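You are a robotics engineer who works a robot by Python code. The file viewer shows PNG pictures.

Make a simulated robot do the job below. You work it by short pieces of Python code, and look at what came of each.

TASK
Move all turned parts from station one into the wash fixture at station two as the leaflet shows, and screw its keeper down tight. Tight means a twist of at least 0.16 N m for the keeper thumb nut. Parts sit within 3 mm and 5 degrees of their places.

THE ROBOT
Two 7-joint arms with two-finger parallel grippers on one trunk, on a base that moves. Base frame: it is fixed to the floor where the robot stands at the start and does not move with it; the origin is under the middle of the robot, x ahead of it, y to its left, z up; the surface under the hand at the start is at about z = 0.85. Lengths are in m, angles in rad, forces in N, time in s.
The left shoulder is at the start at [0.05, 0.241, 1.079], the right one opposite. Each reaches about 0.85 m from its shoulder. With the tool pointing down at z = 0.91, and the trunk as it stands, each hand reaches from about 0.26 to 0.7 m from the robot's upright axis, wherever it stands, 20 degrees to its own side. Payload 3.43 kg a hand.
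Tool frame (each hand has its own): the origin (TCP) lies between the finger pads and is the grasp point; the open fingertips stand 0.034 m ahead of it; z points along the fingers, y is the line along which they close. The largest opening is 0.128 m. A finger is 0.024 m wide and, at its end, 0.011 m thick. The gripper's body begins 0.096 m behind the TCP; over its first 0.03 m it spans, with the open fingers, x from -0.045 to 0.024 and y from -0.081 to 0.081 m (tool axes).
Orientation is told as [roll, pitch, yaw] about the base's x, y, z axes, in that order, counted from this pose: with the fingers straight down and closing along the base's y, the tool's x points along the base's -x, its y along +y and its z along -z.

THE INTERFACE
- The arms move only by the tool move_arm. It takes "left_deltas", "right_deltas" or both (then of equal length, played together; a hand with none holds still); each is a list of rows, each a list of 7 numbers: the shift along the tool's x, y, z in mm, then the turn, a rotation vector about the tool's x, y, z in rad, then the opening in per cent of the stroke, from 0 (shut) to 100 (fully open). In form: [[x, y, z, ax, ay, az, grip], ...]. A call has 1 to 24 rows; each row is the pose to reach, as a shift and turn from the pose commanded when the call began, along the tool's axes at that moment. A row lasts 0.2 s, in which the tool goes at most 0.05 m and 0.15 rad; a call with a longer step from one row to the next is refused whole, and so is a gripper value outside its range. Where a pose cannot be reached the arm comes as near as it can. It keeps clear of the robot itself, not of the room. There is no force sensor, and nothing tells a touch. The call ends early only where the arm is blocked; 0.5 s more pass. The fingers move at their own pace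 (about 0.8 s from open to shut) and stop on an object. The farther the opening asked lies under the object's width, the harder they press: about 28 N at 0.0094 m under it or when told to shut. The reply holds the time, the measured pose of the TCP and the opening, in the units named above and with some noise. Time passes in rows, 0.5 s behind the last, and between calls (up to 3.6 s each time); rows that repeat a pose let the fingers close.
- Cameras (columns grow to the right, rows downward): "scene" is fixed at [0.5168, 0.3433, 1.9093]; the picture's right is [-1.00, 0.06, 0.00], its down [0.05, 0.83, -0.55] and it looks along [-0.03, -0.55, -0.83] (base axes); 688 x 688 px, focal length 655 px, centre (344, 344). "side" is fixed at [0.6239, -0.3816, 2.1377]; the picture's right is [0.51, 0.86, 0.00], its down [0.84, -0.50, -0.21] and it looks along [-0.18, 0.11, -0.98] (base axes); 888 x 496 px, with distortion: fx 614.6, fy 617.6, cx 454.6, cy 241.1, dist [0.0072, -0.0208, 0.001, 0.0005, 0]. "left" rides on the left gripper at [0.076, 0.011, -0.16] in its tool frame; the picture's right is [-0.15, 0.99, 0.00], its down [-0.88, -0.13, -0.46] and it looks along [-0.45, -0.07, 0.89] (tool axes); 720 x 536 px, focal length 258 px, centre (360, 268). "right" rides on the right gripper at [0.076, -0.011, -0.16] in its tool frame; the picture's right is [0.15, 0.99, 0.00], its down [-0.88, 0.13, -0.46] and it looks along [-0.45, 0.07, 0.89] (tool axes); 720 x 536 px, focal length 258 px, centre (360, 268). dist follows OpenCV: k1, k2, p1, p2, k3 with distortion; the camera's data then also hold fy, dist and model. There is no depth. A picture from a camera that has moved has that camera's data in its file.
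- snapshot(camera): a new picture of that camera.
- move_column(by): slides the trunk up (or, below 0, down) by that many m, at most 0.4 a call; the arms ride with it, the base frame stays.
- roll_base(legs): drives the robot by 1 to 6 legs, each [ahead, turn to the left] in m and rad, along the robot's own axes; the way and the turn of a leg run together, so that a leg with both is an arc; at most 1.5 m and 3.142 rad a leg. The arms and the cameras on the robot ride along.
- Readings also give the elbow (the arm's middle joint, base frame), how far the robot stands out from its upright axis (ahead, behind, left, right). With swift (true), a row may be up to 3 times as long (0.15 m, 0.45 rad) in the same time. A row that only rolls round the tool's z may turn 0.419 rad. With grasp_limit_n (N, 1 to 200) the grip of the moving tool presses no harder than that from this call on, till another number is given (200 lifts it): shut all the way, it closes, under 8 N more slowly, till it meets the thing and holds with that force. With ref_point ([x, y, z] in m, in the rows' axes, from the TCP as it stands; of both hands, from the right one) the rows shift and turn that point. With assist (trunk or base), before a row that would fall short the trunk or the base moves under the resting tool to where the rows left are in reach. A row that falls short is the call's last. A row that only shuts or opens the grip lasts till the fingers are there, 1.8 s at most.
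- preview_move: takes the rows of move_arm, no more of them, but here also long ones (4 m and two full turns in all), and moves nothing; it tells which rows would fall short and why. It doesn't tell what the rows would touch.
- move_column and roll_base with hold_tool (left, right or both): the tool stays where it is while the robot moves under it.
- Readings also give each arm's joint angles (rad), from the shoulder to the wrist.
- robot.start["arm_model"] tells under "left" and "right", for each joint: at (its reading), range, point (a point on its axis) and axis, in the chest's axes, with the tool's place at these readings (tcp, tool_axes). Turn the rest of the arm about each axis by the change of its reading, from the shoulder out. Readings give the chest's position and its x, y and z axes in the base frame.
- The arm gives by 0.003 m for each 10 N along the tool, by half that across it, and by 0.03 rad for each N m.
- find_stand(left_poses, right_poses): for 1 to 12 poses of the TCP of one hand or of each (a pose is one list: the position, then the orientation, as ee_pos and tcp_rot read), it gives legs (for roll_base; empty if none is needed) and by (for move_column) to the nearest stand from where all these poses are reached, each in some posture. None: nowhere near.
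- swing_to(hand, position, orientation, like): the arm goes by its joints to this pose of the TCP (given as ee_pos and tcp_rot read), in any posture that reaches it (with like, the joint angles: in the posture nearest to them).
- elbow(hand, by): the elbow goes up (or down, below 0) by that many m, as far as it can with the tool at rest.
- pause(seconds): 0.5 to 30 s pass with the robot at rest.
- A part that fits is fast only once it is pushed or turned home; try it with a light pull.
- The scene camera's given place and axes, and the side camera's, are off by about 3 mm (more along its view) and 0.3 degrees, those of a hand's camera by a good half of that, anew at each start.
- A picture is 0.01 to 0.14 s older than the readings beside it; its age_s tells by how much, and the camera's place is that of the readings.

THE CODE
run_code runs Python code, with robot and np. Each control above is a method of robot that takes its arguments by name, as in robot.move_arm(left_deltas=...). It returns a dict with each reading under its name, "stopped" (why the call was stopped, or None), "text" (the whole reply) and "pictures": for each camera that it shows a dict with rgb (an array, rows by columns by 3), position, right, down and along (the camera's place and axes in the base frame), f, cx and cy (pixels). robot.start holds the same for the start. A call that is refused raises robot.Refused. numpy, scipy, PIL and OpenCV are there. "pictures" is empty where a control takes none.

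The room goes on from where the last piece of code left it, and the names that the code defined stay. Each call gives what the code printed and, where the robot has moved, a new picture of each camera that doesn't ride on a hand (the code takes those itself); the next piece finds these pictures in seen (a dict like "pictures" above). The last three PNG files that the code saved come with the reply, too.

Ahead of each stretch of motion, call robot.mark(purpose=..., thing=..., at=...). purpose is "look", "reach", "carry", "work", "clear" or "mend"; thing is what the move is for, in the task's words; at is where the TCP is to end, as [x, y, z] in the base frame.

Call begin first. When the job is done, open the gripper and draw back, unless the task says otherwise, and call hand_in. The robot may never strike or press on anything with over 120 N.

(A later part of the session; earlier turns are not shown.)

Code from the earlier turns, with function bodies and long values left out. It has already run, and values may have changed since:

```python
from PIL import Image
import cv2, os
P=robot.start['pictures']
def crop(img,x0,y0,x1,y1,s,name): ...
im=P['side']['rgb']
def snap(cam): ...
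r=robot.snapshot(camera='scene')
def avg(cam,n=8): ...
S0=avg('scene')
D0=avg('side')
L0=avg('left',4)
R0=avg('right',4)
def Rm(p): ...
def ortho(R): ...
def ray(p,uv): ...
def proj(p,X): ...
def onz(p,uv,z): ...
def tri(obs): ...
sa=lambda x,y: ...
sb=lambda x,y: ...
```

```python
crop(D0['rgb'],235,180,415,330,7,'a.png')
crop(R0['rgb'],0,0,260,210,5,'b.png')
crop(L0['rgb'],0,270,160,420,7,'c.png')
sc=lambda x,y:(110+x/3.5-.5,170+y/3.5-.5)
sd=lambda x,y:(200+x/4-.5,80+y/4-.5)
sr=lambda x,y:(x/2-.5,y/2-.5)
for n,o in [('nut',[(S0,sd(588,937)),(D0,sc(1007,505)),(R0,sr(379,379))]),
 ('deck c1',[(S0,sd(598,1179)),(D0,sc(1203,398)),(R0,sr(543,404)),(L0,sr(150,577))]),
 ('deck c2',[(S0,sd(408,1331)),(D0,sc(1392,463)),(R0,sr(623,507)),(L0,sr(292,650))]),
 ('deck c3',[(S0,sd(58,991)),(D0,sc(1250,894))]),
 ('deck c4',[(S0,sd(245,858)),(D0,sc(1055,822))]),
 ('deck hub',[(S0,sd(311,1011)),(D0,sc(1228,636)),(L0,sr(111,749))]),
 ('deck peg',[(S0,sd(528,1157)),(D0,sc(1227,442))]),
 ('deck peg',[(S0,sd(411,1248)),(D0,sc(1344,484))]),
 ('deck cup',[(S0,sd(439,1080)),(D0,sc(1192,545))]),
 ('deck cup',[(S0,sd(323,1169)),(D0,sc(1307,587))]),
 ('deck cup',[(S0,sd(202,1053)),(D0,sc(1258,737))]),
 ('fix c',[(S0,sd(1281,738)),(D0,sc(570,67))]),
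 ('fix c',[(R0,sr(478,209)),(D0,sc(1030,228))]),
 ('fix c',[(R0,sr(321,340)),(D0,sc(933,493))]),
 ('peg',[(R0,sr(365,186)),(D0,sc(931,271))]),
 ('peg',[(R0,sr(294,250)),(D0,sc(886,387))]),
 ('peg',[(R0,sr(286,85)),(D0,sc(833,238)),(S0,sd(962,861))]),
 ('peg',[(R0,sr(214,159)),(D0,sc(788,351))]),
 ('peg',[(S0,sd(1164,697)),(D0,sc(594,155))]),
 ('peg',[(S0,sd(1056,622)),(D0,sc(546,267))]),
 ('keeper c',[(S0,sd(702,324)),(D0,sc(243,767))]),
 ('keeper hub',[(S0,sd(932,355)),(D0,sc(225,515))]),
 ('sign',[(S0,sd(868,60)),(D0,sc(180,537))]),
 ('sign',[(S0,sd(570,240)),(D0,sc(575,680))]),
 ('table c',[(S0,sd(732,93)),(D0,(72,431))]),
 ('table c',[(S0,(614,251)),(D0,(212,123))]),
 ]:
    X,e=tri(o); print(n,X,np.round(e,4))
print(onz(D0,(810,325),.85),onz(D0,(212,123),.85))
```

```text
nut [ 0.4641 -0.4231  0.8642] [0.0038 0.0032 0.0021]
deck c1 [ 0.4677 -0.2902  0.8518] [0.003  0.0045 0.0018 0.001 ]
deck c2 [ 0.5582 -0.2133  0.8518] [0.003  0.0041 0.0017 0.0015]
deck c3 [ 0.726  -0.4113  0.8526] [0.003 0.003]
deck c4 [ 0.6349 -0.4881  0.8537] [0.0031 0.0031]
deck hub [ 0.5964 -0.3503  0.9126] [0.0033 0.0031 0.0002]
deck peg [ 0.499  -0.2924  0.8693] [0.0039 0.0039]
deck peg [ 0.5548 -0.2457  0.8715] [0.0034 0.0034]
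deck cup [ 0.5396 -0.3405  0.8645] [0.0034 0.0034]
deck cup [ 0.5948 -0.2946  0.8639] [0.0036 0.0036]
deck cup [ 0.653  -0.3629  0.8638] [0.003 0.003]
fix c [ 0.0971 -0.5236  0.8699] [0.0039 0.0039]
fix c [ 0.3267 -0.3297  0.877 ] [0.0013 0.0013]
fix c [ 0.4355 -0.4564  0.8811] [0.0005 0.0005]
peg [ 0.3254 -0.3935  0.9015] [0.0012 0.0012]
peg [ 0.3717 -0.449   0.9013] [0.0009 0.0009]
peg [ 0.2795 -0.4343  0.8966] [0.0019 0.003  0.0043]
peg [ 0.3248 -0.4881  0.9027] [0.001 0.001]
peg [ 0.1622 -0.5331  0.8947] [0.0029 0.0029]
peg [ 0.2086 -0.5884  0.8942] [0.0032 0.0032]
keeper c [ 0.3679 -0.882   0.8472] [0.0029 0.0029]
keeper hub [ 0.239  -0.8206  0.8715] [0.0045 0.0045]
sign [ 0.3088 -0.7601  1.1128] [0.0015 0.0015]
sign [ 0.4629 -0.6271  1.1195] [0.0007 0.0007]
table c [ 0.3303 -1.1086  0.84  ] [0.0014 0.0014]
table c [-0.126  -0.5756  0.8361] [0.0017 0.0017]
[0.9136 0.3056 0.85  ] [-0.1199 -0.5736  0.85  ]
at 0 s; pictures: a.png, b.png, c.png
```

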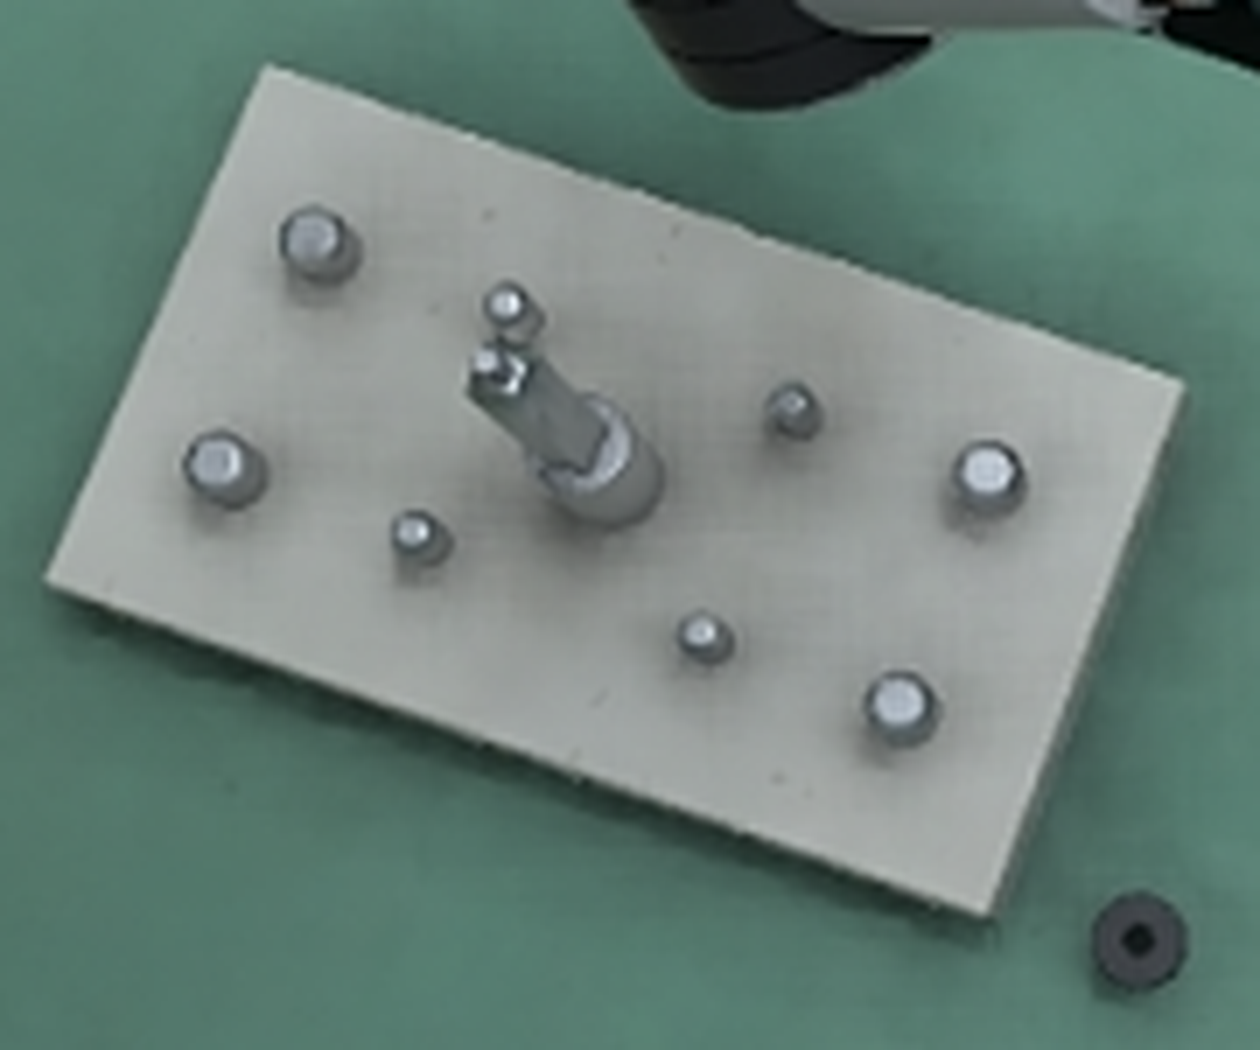

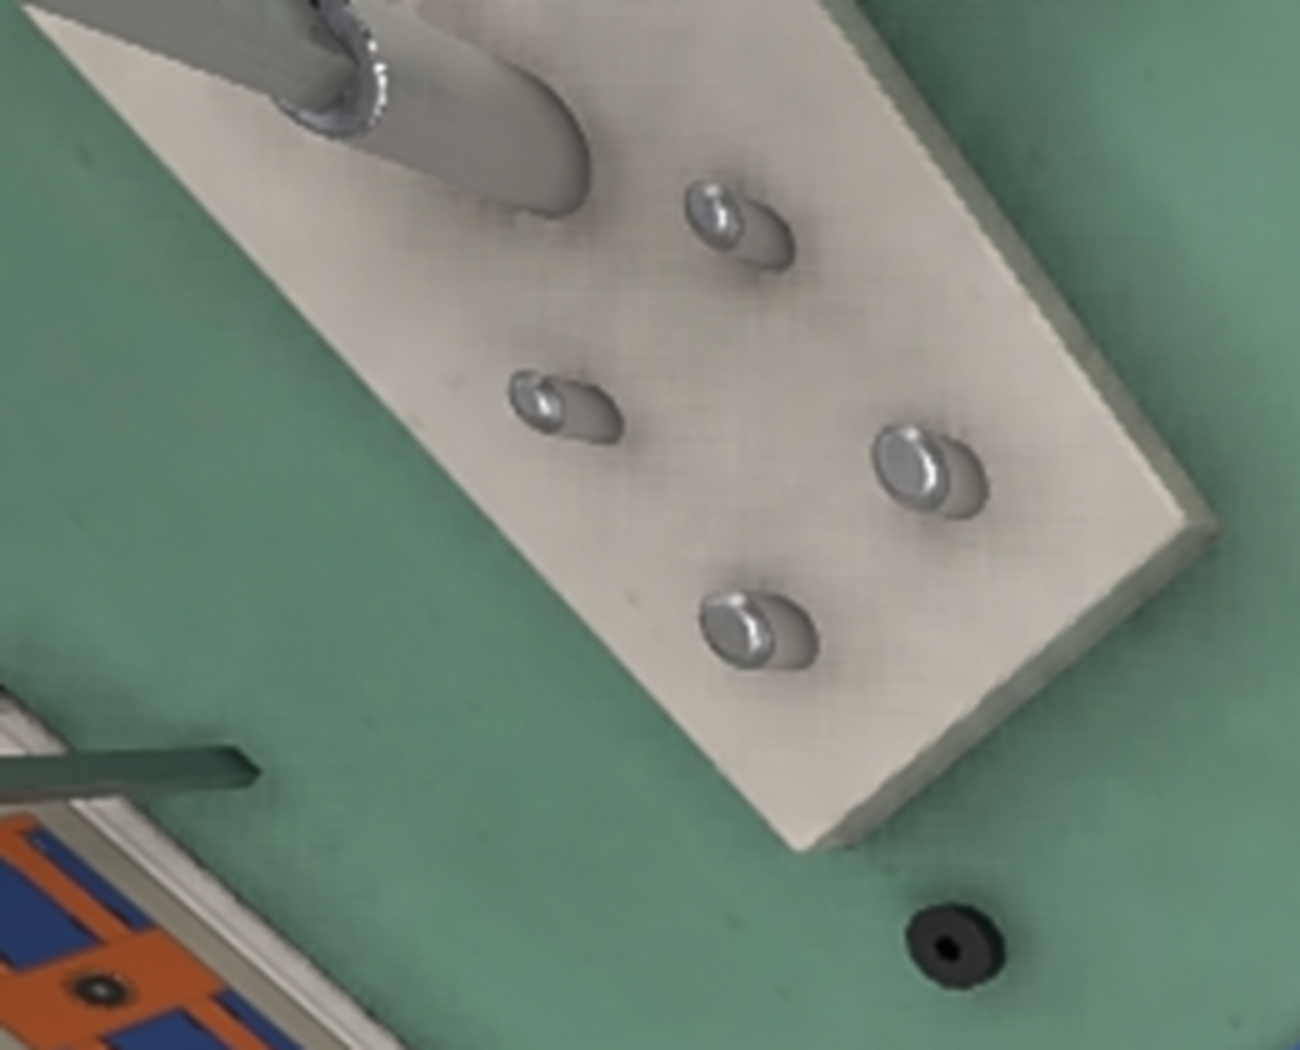

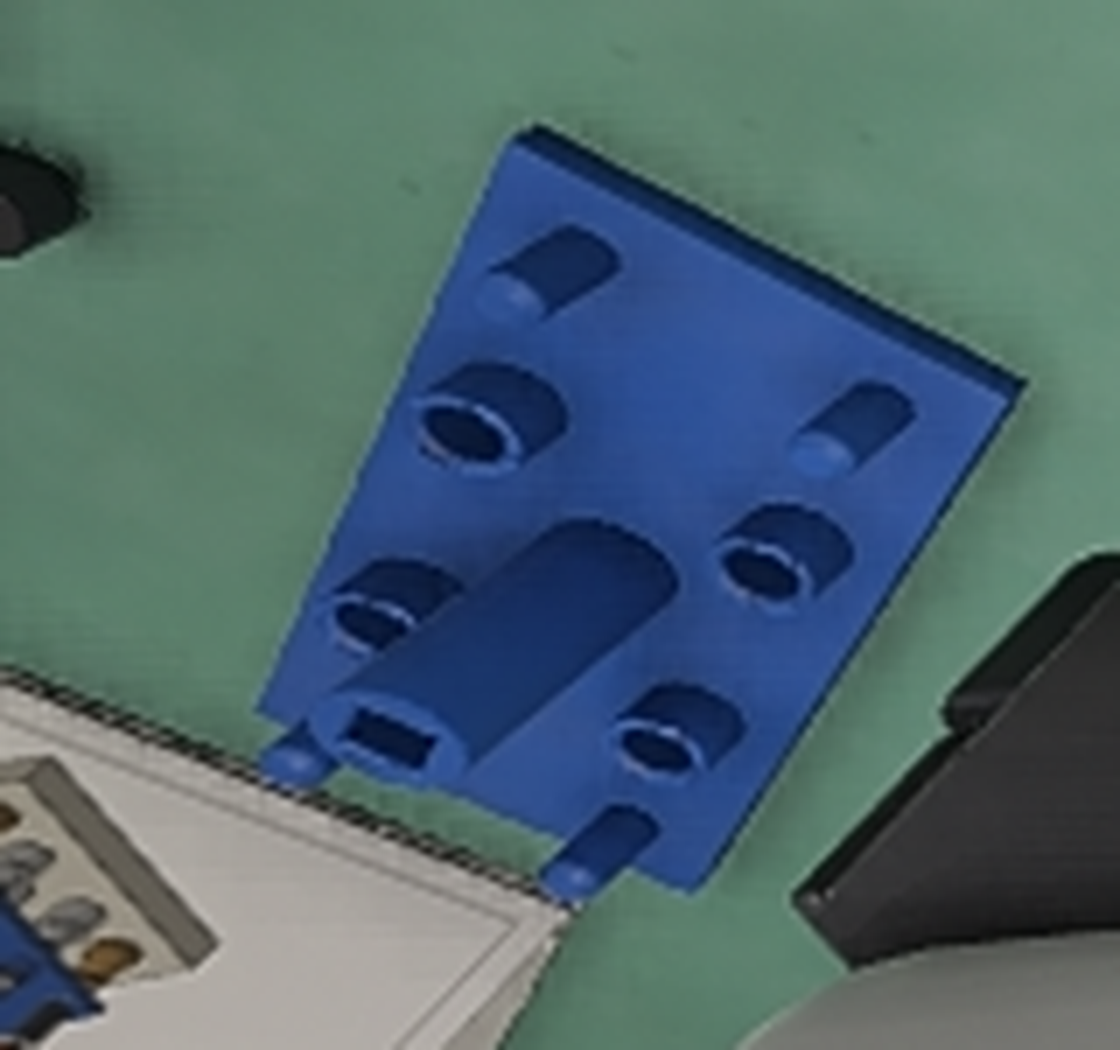

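```python
for i in range(5):
    p=snap('right'); print(p['position'],p['right'],p['along'],p['age_s'])
crop(S0['rgb'],380,270,688,688,3,'a.png')
crop(D0['rgb'],280,0,620,230,4,'b.png')
print('wheel fronts',tri([(R0,sr(755,160)),(L0,sr(450,217))]),tri([(R0,sr(918,190)),(L0,sr(645,185))]))
print('leg foot',onz(L0,sr(290,140),0.0),onz(S0,(500,430),0.0),onz(L0,sr(760,520),0.0))
from scipy.spatial.transform import Rotation as Rot
AM=robot.start['arm_model']
def fk(q,side='right',allp=False):
    m=AM[side]; R=np.eye(3); t=np.zeros(3); pts=[];axs=[]
    for i in range(7):
        a=np.array(m['axis'][i]); a=a/np.linalg.norm(a); p=np.array(m['point'][i])
        pts.append(R@p+t); axs.append(R@a)
        Ri=Rot.from_rotvec(a*(q[i]-m['at'][i])).as_matrix()
        t=R@(p-Ri@p)+t; R=R@Ri
    P=R@np.array(m['tcp'])+t; Rt=R@ortho(np.array(m['tool_axes']).T)
    return (P,Rt,np.array(pts),np.array(axs)) if allp else (P,Rt)
print(fk(np.zeros(7),allp=True))
```

```text
[ 0.3428 -0.1495  1.3156] [-0.1466  0.9892 -0.0009] [ 0.4502  0.0659 -0.8905] 0.04
[ 0.3428 -0.1495  1.3156] [-0.1466  0.9892 -0.0009] [ 0.4502  0.0659 -0.8905] 0.04
[ 0.3428 -0.1495  1.3156] [-0.1466  0.9892 -0.0009] [ 0.4502  0.0659 -0.8905] 0.04
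[ 0.3428 -0.1495  1.3156] [-0.1466  0.9892 -0.0009] [ 0.4502  0.0659 -0.8905] 0.04
[ 0.3428 -0.1495  1.3156] [-0.1466  0.9892 -0.0009] [ 0.4502  0.0659 -0.8905] 0.04
wheel fronts (array([ 0.1961, -0.1238,  0.4276]), [0.0003345824487154481, 0.0003345824487154829]) (array([0.1889, 0.1312, 0.3703]), [0.0021523268108281156, 0.0021523268108281364])
leg foot [-0.0298 -0.5629  0.    ] [-0.039  -0.5602  0.    ] [0.8975 0.2368 0.    ]
(array([ 0.0502, -0.2411, -0.846 ]), array([[-1.    ,  0.0001,  0.0002],
       [ 0.0001,  1.    ,  0.0002],
       [-0.0002,  0.0002, -1.    ]]), array([[ 0.05  , -0.1767,  0.    ],
       [ 0.05  , -0.2411,  0.    ],
       [ 0.05  , -0.2411, -0.093 ],
       [ 0.0701, -0.2411, -0.31  ],
       [ 0.0501, -0.2411, -0.406 ],
       [ 0.0501, -0.2411, -0.61  ],
       [ 0.0501, -0.2411, -0.665 ]]), array([[ 0.    , -1.    ,  0.    ],
       [-1.    ,  0.    , -0.0001],
       [ 0.0001,  0.0001, -1.    ],
       [-0.0001, -1.    , -0.0002],
       [ 0.0001,  0.0001, -1.    ],
       [-0.0001, -1.    , -0.0001],
       [ 0.0002,  0.0002, -1.    ]]))
at 0 s; pictures: a.png, b.png
```

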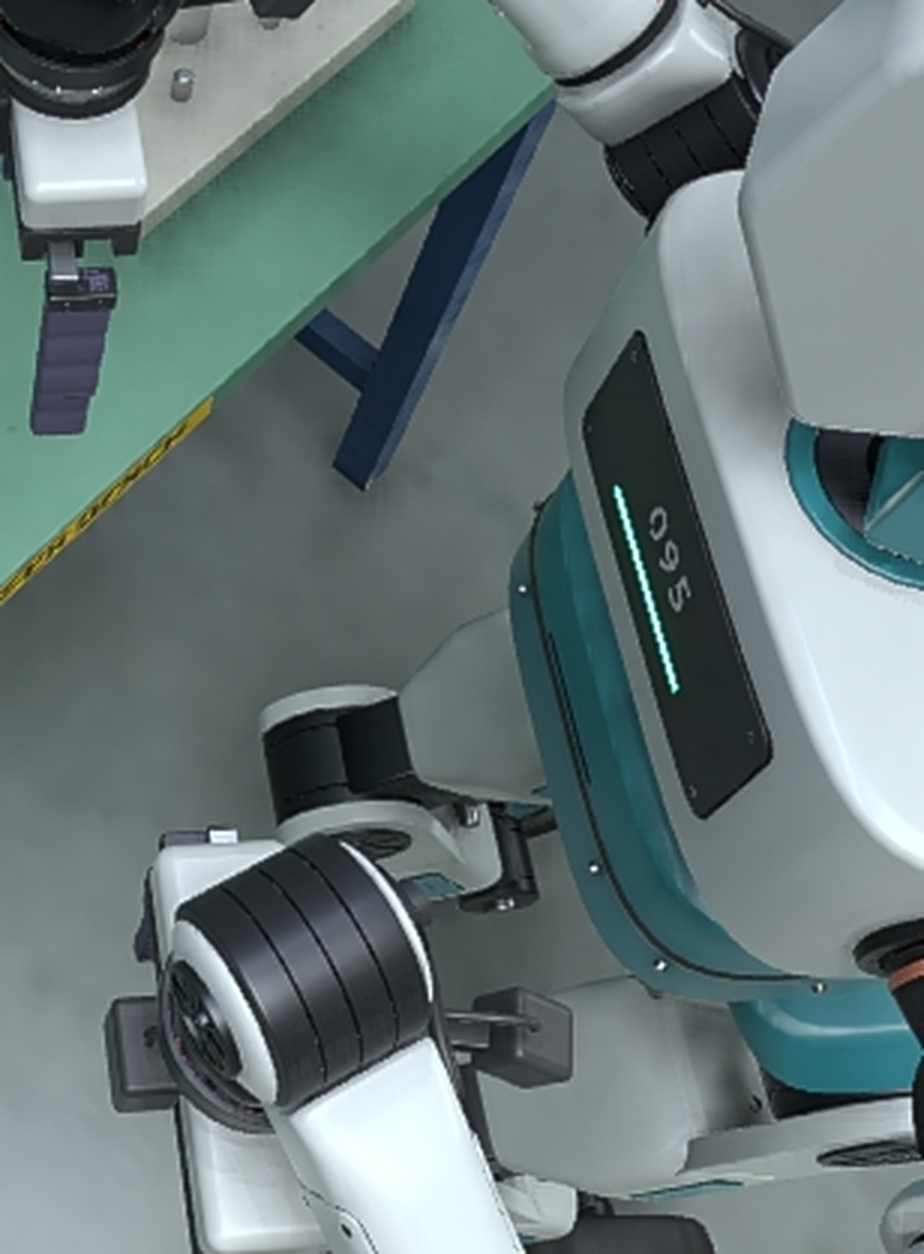

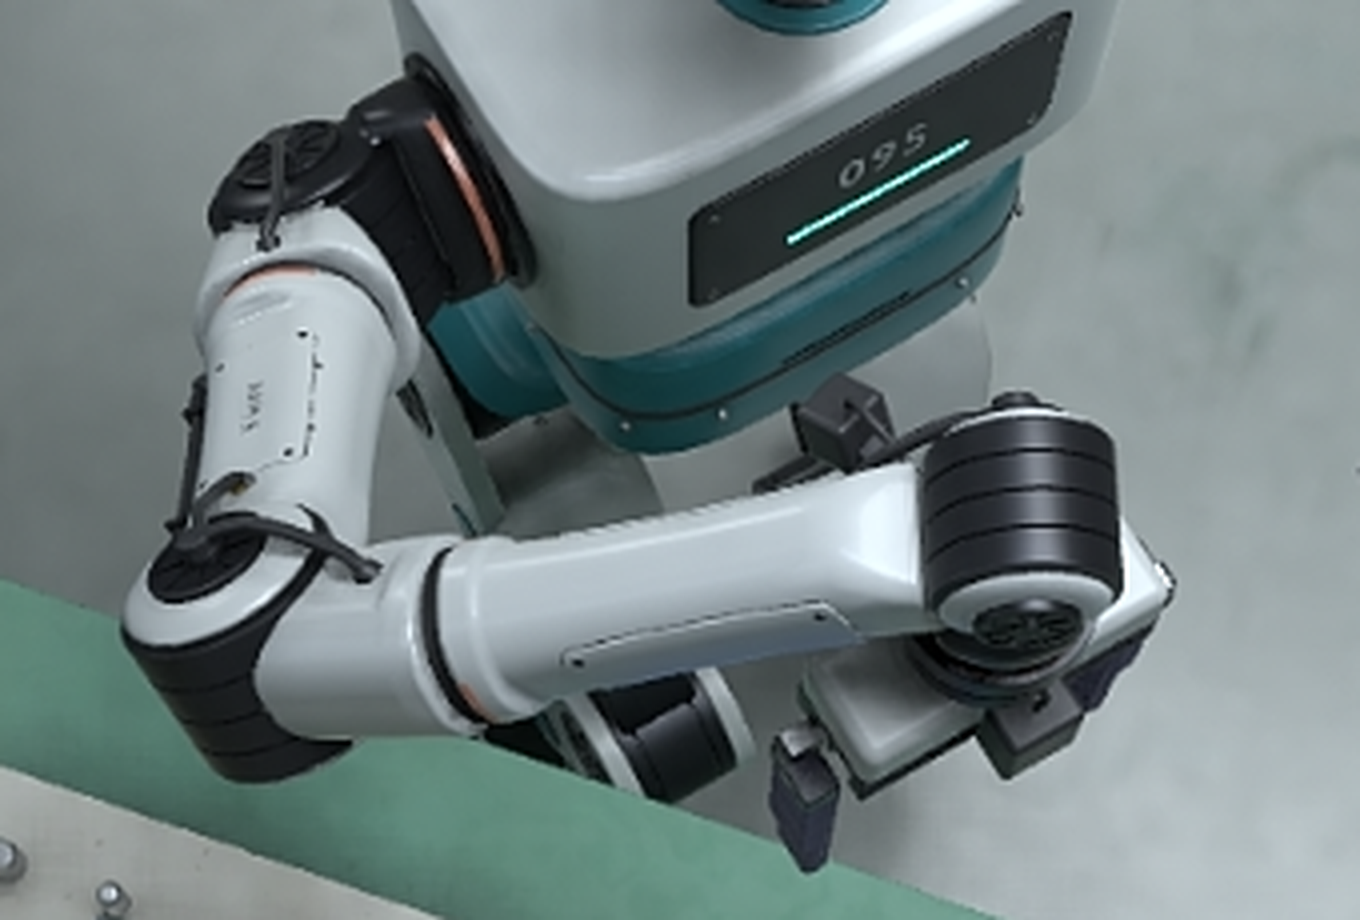

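```python
import time
from scipy.optimize import least_squares
TH=np.radians(-49.6)
U=np.array([np.cos(TH),np.sin(TH),0]);V=np.array([-np.sin(TH),np.cos(TH),0]);Z=np.array([0,0,1.])
def W(u,v,z): return U*u+V*v+Z*z
def B(p): return np.array([p@U,p@V,p[2]])
def Rz(a): return Rot.from_rotvec([0,0,a]).as_matrix()
R_0=np.diag([-1.,1,-1])
def Rtool(rpy): return Rot.from_euler('xyz',rpy).as_matrix()@R_0
RNG=np.array(AM['right']['range'])
def ik(P,Rt,q0,qref=None,it=60):
    q=np.array(q0,float)
    for k in range(it):
        p,R,pts,axs=fk(q,allp=True)
        e=np.r_[P-p,Rot.from_matrix(Rt@R.T).as_rotvec()]
        J=np.vstack([np.cross(axs,p-pts).T,axs.T])
        Ji=J.T@np.linalg.inv(J@J.T+1e-4*np.eye(6))
        mid=RNG.mean(1);h=(RNG[:,1]-RNG[:,0])/2
        g=-((q-mid)/h)**5*0.3; g[6]=0
        dq=Ji@e+(np.eye(7)-Ji@J)@g*(k<it-8)
        dq*=min(1,0.3/np.abs(dq).max())
        q=np.clip(q+dq,RNG[:,0],RNG[:,1])
    p,R,pts,axs=fk(q,allp=True)
    return q,np.linalg.norm(P-p),pts
fc=np.array([0.267,-0.491,0])
for z in np.arange(0.98,1.06,0.01): print(round(z,2),onz(D0,(235+488/7-.5,180+362/7-.5),z))
print('base of post', onz(D0,(235+607/7-.5,180+470/7-.5),0.875))
T={'trayA':(0.44,0.46,.92),'trayB':(0.45,0.65,.92),'trayC':(0.65,0.64,.92),'trayC2':(0.60,0.672,1.0),'trayD':(0.65,0.446,.92),'pegA':(0.511,-0.222,.92),'pegB':(0.583,-0.222,.92),'pegB2':(0.583,-0.222,1.05),'pegC':(0.511,-0.007,.92),'post':(0.547,-0.115,1.13),'deck':(0.653,0.227,0.92),'mid':(0.56,0.22,1.05)}
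for ub,vb,h,zc in [(0.09,0.37,35,1.18),(0.07,0.40,50,1.18),(0.11,0.42,25,1.18),(0.10,0.42,35,1.12)]:
    Rb=Rz(TH+np.radians(h)); c=W(ub,vb,zc); print('stand',ub,vb,h,'shoulder',B(c+Rb@np.array([.05,-.241,0])))
    for n,t in T.items():
        P=Rb.T@(W(*t)-c)
        az=np.arctan2(P[1]+.241,P[0]-.05)
        q,e,pts=ik(P,Rz(az-np.pi+0.5)@R_0,[1.5,0.8,-1.2,1.2,-1.2,1.6,0])
        print('  ',n,round(e,4),np.round(q,2),'elbow',np.round(B(c+Rb@pts[3]),2))
```

```text
0.98 [ 0.2464 -0.497   0.98  ]
0.99 [ 0.2497 -0.496   0.99  ]
1.0 [ 0.2529 -0.495   1.    ]
1.01 [ 0.2562 -0.494   1.01  ]
1.02 [ 0.2595 -0.493   1.02  ]
1.03 [ 0.2627 -0.492   1.03  ]
1.04 [ 0.266 -0.491  1.04 ]
1.05 [ 0.2692 -0.49    1.05  ]
1.06 [ 0.2725 -0.489   1.06  ]
base of post [ 0.2596 -0.492   0.875 ]
stand 0.09 0.37 35 shoulder [0.2692 0.2013 1.18  ]
   trayA 0.0 [ 1.66  0.69 -1.76  2.21 -1.59  1.43  0.64] elbow [0.58 0.2  1.2 ]
   trayB 0.0 [ 1.65  0.12 -1.75  1.44 -1.47  1.41  0.23] elbow [0.53 0.36 1.2 ]
   trayC 0.0 [ 1.57  0.13 -1.68  0.76 -1.5   1.5  -0.12] elbow [0.53 0.36 1.18]
   trayC2 0.0 [ 1.73  0.04 -1.72  0.79 -1.36  1.59 -0.1 ] elbow [0.52 0.38 1.23]
   trayD 0.0 [ 1.6   0.82 -1.69  1.6  -1.55  1.47  0.32] elbow [0.58 0.16 1.18]
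   pegA 0.0 [ 0.88  2.3  -1.72  1.42 -0.94  1.03  0.06] elbow [ 0.29 -0.08  1.3 ]
   pegB 0.0 [ 0.86  2.11 -1.6   1.19 -0.95  1.14 -0.02] elbow [ 0.34 -0.09  1.27]
   pegB2 0.0 [ 0.69  2.24 -1.29  1.12 -0.91  1.41 -0.05] elbow [ 0.33 -0.07  1.32]
   pegC 0.0 [ 0.91  2.38 -1.47  2.17 -1.36  1.01  0.58] elbow [ 0.26 -0.08  1.31]
   post 0.0 [ 0.9   2.44 -1.    1.57 -1.07  1.66  0.26] elbow [ 0.25 -0.07  1.33]
   deck 0.0 [ 1.26  1.47 -1.31  1.91 -1.62  1.53  0.48] elbow [ 0.49 -0.02  1.17]
   mid 0.0 [ 1.4   1.59 -1.01  2.21 -1.32  1.88  0.71] elbow [ 0.46 -0.05  1.19]
stand 0.07 0.4 50 shoulder [0.2868 0.2834 1.18  ]
   trayA 0.0 [ 1.48  1.22 -1.58  2.48 -1.67  1.54  0.78] elbow [0.59 0.2  1.17]
   trayB 0.0 [ 1.65  0.61 -1.74  1.84 -1.54  1.43  0.44] elbow [0.58 0.38 1.2 ]
   trayC 0.0 [ 1.59  0.73 -1.68  1.3  -1.53  1.48  0.16] elbow [0.59 0.35 1.18]
   trayC2 0.0 [ 1.8   0.63 -1.76  1.34 -1.38  1.56  0.18] elbow [0.58 0.37 1.23]
   trayD 0.0 [ 1.4   1.36 -1.45  1.85 -1.62  1.54  0.45] elbow [0.57 0.16 1.17]
   pegA 0.0 [ 1.22  2.45 -1.99  1.01 -0.96  1.21 -0.09] elbow [ 0.31 -0.02  1.25]
   pegB 0.0 [ 1.44  2.24 -1.83  0.71 -1.24  1.41 -0.16] elbow [ 0.37 -0.02  1.2 ]
   pegB2 0.0 [ 1.03  2.25 -1.63  0.59 -0.98  1.58 -0.25] elbow [0.38 0.   1.27]
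   pegC 0.0 [ 0.38  2.54 -1.84  1.98 -0.44  0.53 -0.13] elbow [0.37 0.09 1.41]
   post 0.0287 [ 1.03  2.57 -1.28  1.3  -1.12  1.7   0.14] elbow [0.29 0.   1.31]
   deck 0.0 [ 0.77  2.05 -1.16  1.97 -1.37  1.15  0.48] elbow [0.45 0.04 1.28]
   mid 0.0 [ 1.07  2.34 -0.95  2.25 -1.16  1.54  0.61] elbow [0.35 0.   1.29]
stand 0.11 0.42 25 shoulder [0.2572 0.2227 1.18  ]
   trayA 0.0 [ 1.68  0.6  -1.77  2.24 -1.59  1.41  0.66] elbow [0.57 0.19 1.21]
   trayB 0.0 [ 1.67  0.02 -1.75  1.52 -1.47  1.4   0.27] elbow [0.53 0.37 1.21]
   trayC 0.0 [ 1.58  0.03 -1.69  0.84 -1.49  1.49 -0.08] elbow [0.53 0.36 1.18]
   trayC2 0.0 [ 1.75 -0.05 -1.72  0.89 -1.33  1.56 -0.06] elbow [0.52 0.38 1.23]
   trayD 0.0 [ 1.62  0.7  -1.71  1.61 -1.54  1.46  0.32] elbow [0.56 0.16 1.19]
   pegA 0.0 [ 0.82  2.11 -1.53  1.28 -0.99  1.12  0.04] elbow [ 0.28 -0.07  1.28]
   pegB 0.0 [ 0.72  1.9  -1.32  1.02 -1.03  1.24 -0.06] elbow [ 0.34 -0.07  1.24]
   pegB2 0.0 [ 0.4   2.07 -0.98  0.95 -0.89  1.46 -0.13] elbow [ 0.34 -0.05  1.31]
   pegC 0.0 [ 0.86  2.22 -1.34  2.08 -1.36  1.08  0.53] elbow [ 0.25 -0.07  1.29]
   post 0.0 [ 0.64  2.33 -0.85  1.45 -0.99  1.59  0.16] elbow [ 0.26 -0.04  1.35]
   deck 0.0 [ 1.42  1.33 -1.47  1.86 -1.62  1.53  0.45] elbow [ 0.47 -0.01  1.17]
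   mid 0.0 [ 1.78  1.47 -1.4   2.17 -1.33  1.87  0.68] elbow [ 0.43 -0.03  1.19]
stand 0.1 0.42 35 shoulder [0.2792 0.2513 1.12  ]
   trayA 0.0 [ 1.85  0.84 -1.71  2.37 -1.4   1.49  0.71] elbow [0.58 0.19 1.18]
   trayB 0.0 [ 1.83  0.26 -1.75  1.69 -1.34  1.43  0.33] elbow [0.56 0.37 1.19]
   trayC 0.0 [ 1.73  0.34 -1.74  1.12 -1.38  1.53  0.06] elbow [0.57 0.35 1.16]
   trayC2 0.0 [ 1.91  0.23 -1.78  1.09 -1.22  1.61  0.03] elbow [0.55 0.38 1.22]
   trayD 0.0 [ 1.76  0.98 -1.71  1.76 -1.46  1.57  0.39] elbow [0.57 0.16 1.15]
   pegA 0.0 [ 0.93  2.32 -1.64  1.19 -0.94  1.26 -0.02] elbow [ 0.29 -0.04  1.24]
   pegB 0.0 [ 0.84  2.1  -1.52  0.93 -0.91  1.34 -0.13] elbow [ 0.35 -0.04  1.21]
   pegB2 0.0 [ 0.49  2.18 -1.27  0.71 -0.73  1.59 -0.25] elbow [ 0.37 -0.01  1.26]
   pegC 0.0 [ 1.13  2.5  -1.4   2.06 -1.3   1.33  0.5 ] elbow [ 0.22 -0.04  1.22]
   post 0.0 [ 0.72  2.48 -0.97  1.26 -0.96  1.74  0.09] elbow [0.28 0.   1.3 ]
   deck 0.0 [ 1.1   1.63 -1.    1.95 -1.51  1.65  0.5 ] elbow [ 0.46 -0.    1.13]
   mid 0.0 [ 0.58  2.2  -0.33  2.14 -0.96  1.56  0.5 ] elbow [ 0.36 -0.    1.28]
at 0 s; pictures: none, as the robot has not moved
```

```python
from scipy.optimize import fsolve
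def drive_end(x,y,h,legs):
    for d,a in legs:
        if abs(a)<1e-9: x+=d*np.cos(h);y+=d*np.sin(h)
        else: x+=d/a*(np.sin(h+a)-np.sin(h)); y+=-d/a*(np.cos(h+a)-np.cos(h))
        h+=a
    return np.array([x,y,h])
goal=W(0.11,0.42,0); gh=TH+np.radians(25)
mk=lambda s:[[0.06,s[0]],[s[1],0.0],[0.05,gh-s[0]]]
s=fsolve(lambda s:drive_end(0,0,0,mk(s))[:2]-goal[:2],[0.5,0.3]); legs=[[float(a),float(b)] for a,b in mk(s)]
print(legs,goal,gh)
at=goal+Rz(gh)@np.array([0.418,-0.138,1.155])
robot.mark(purpose='reach',thing='turned parts at station one',at=[float(x) for x in at])
r=robot.move_column(by=0.09,hold_tool='both'); print(r['text'])
r=robot.roll_base(legs=legs); print(r['text'])
```

```text
[[0.06, 0.5367117455964917], [0.332757123731676, 0.0], [0.05, -0.9660627415870968]] [0.3911 0.1884 0.    ] -0.42935099599060506
time_s: 1.9
left_ee_pos: [0.3871, 0.2089, 1.0625]
left_tcp_rot: [-0.001, 0.0, 0.002]
left_opening: 0.1278
left_joint angles: [1.758, 0.876, -1.354, 2.002, -1.304, 1.843, -1.965]
left_elbow: [0.2607, 0.4676, 1.2131]
right_ee_pos: [0.4176, -0.1385, 1.1545]
right_tcp_rot: [0.0, 0.0, 0.0]
right_opening: 0.1279
right_joint angles: [2.1, 0.574, -1.552, 1.655, -1.091, 1.827, -1.995]
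right_elbow: [0.285, -0.3931, 1.3068]
trunk travel left (down, up): [-0.34, 0.061]
robot x, y, heading: [-0.0035, 0.0013, -0.005]
stands out: [0.463, 0.28, 0.531, 0.453]
chest position: [0.0, -0.0004, 1.1689]
chest axes: [[1.0, 0.0, 0.0], [0.0, 1.0, 0.0], [0.0, 0.0, 1.0]]
time_s: 8.3
left_ee_pos: [0.8283, 0.2143, 1.0627]
left_tcp_rot: [0.0, -0.001, -0.428]
left_opening: 0.1278
left_joint angles: [1.758, 0.874, -1.353, 1.998, -1.304, 1.845, -1.967]
left_elbow: [0.8181, 0.5021, 1.2139]
right_ee_pos: [0.7106, -0.1133, 1.1557]
right_tcp_rot: [-0.001, -0.001, -0.428]
right_opening: 0.1279
right_joint angles: [2.1, 0.576, -1.55, 1.653, -1.091, 1.831, -1.995]
right_elbow: [0.4835, -0.2888, 1.3059]
trunk travel left (down, up): [-0.34, 0.061]
robot x, y, heading: [0.386, 0.1867, -0.428]
stands out: [0.464, 0.28, 0.531, 0.454]
chest position: [0.3867, 0.1862, 1.1689]
chest axes: [[0.9095, -0.4158, -0.0001], [0.4158, 0.9095, 0.0001], [0.0001, -0.0001, 1.0]]
at 8 s; pictures: scene, side
```

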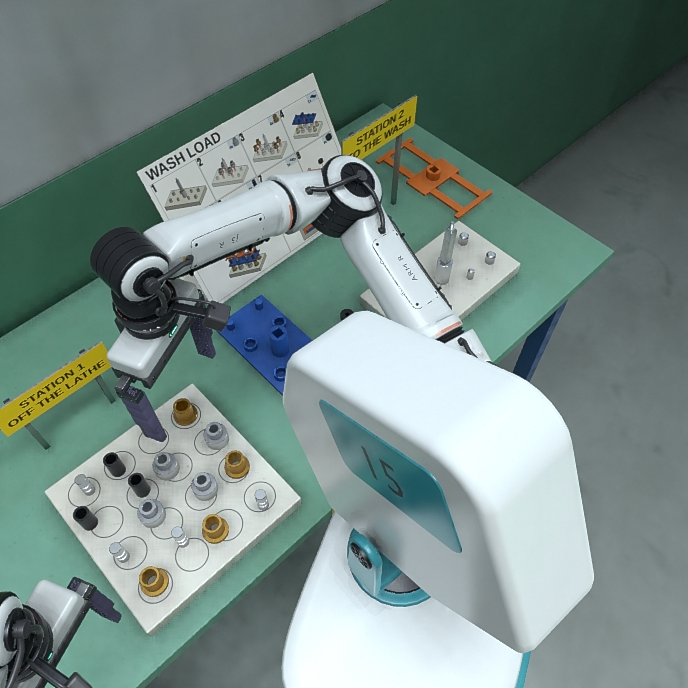

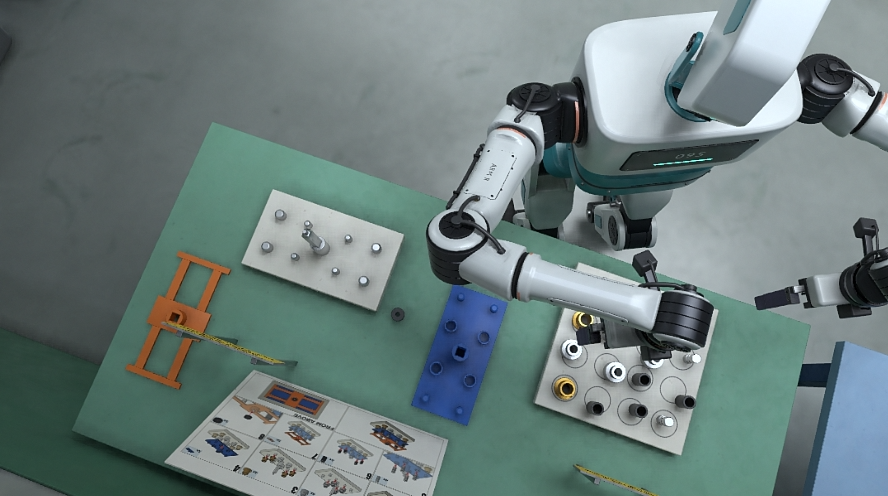

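```python
last=r
S1=avg('scene'); D1=avg('side'); R1=avg('right',6); L1=avg('left',6)
for p in (R1,L1): print({a:b for a,b in p.items() if a!='rgb'})
Image.fromarray(R1['rgb']).resize((1440,1072),Image.LANCZOS).save('a.png')
Image.fromarray(L1['rgb']).resize((1440,1072),Image.LANCZOS).save('b.png')
crop(S1['rgb'],360,120,530,320,6,'c.png')
```

```text
{'position': array([ 0.6386, -0.0911,  1.3149]), 'right': array([0.2788, 0.9604, 0.0003]), 'down': array([ 0.8543, -0.2481,  0.4569]), 'along': array([ 0.4389, -0.1271, -0.8895]), 'f': 258.2, 'cx': 360.0, 'cy': 268.0, 'age_s': 0.05}
{'position': array([0.7641, 0.2569, 1.2235]), 'right': array([ 0.5438,  0.8392, -0.0001]), 'down': array([ 0.747, -0.484,  0.456]), 'along': array([ 0.3826, -0.248 , -0.89  ]), 'f': 258.2, 'cx': 360.0, 'cy': 268.0, 'age_s': 0.034}
at 8 s; pictures: a.png, b.png, c.png
```

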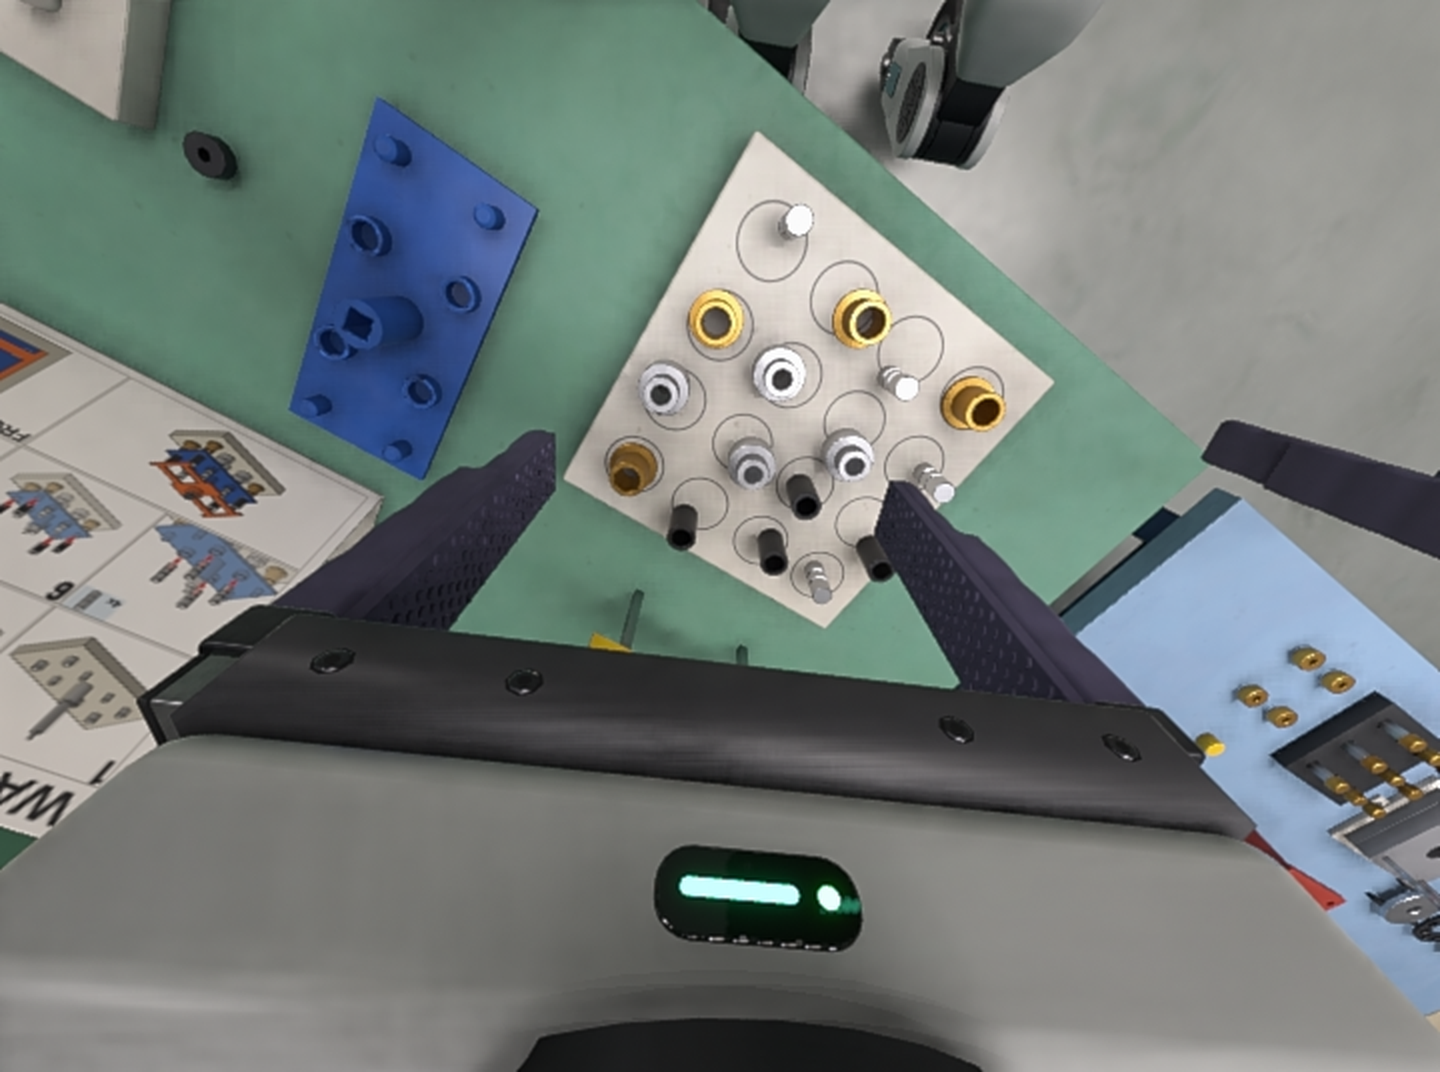

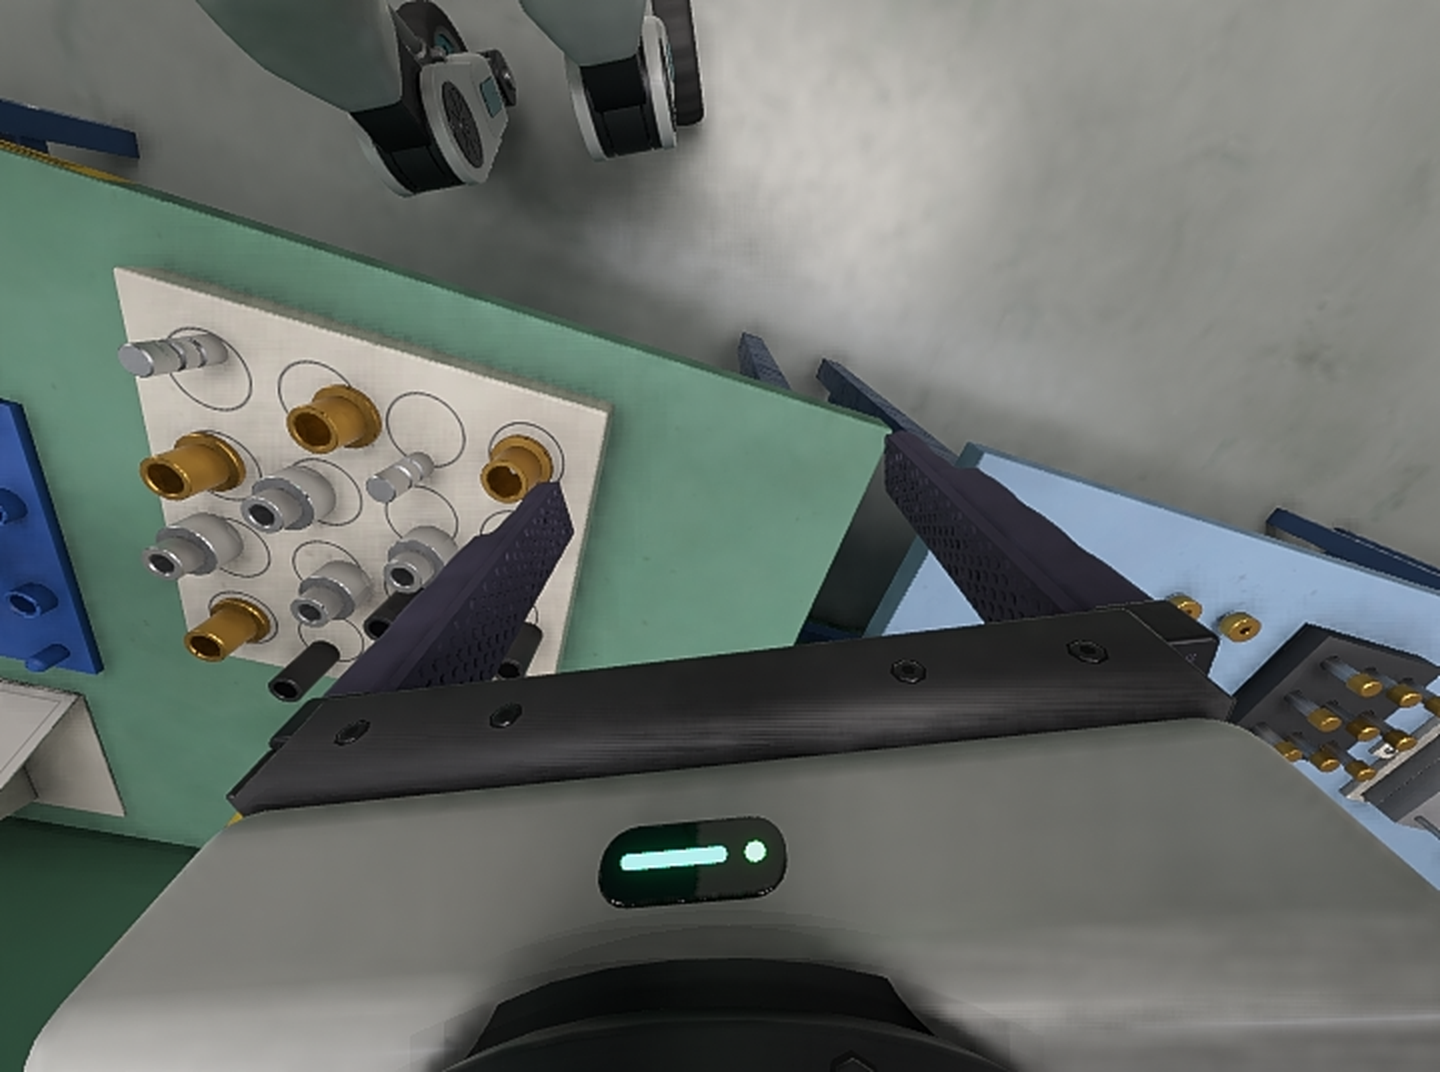

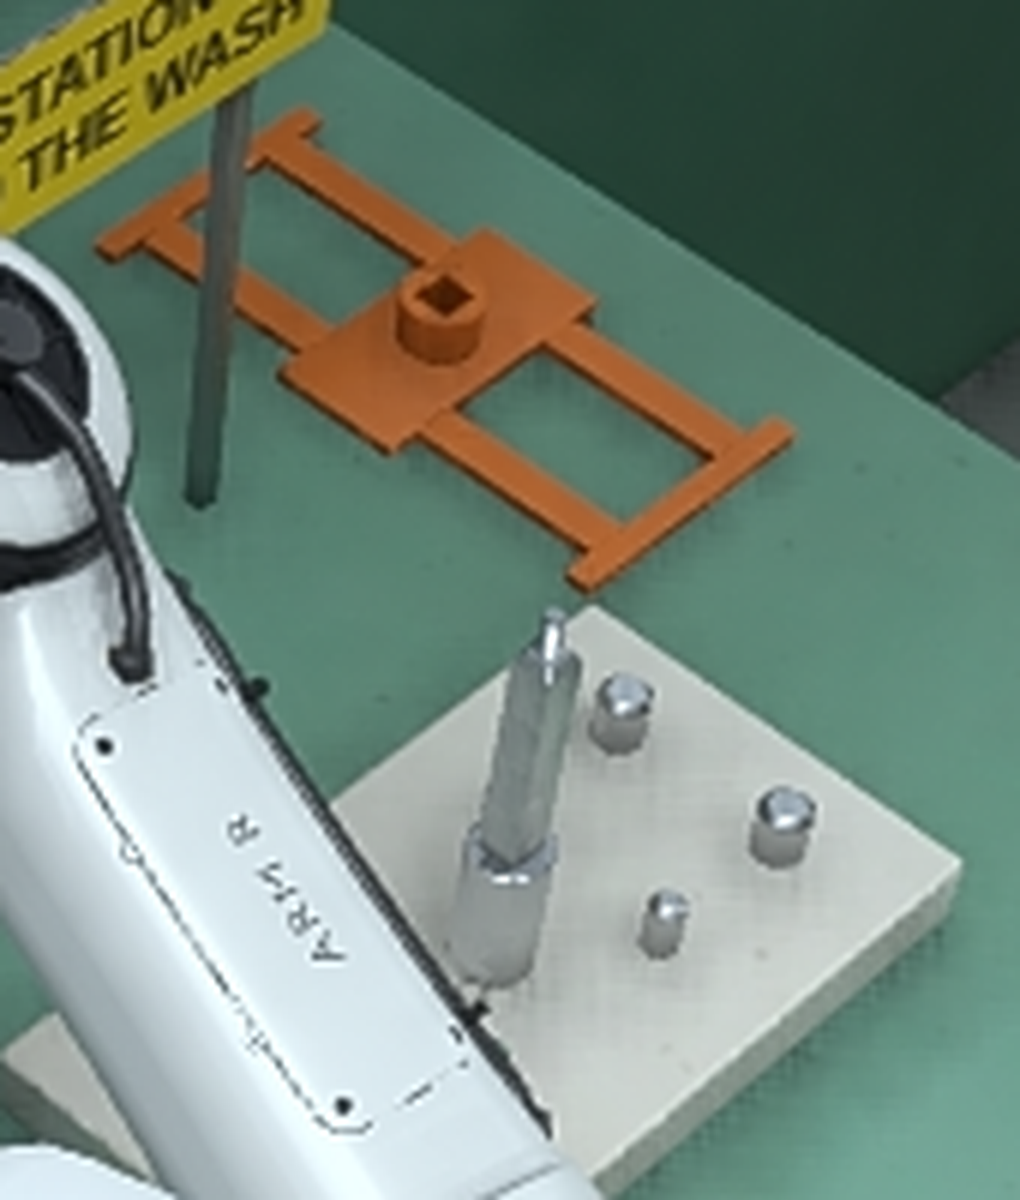

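```python
crop(L1['rgb'],50,150,290,360,6,'a.png')
crop(R1['rgb'],290,80,520,320,5.5,'b.png')
crop(R1['rgb'],80,40,290,250,5,'c.png')
```

```text
at 8 s; pictures: a.png, b.png, c.png
```

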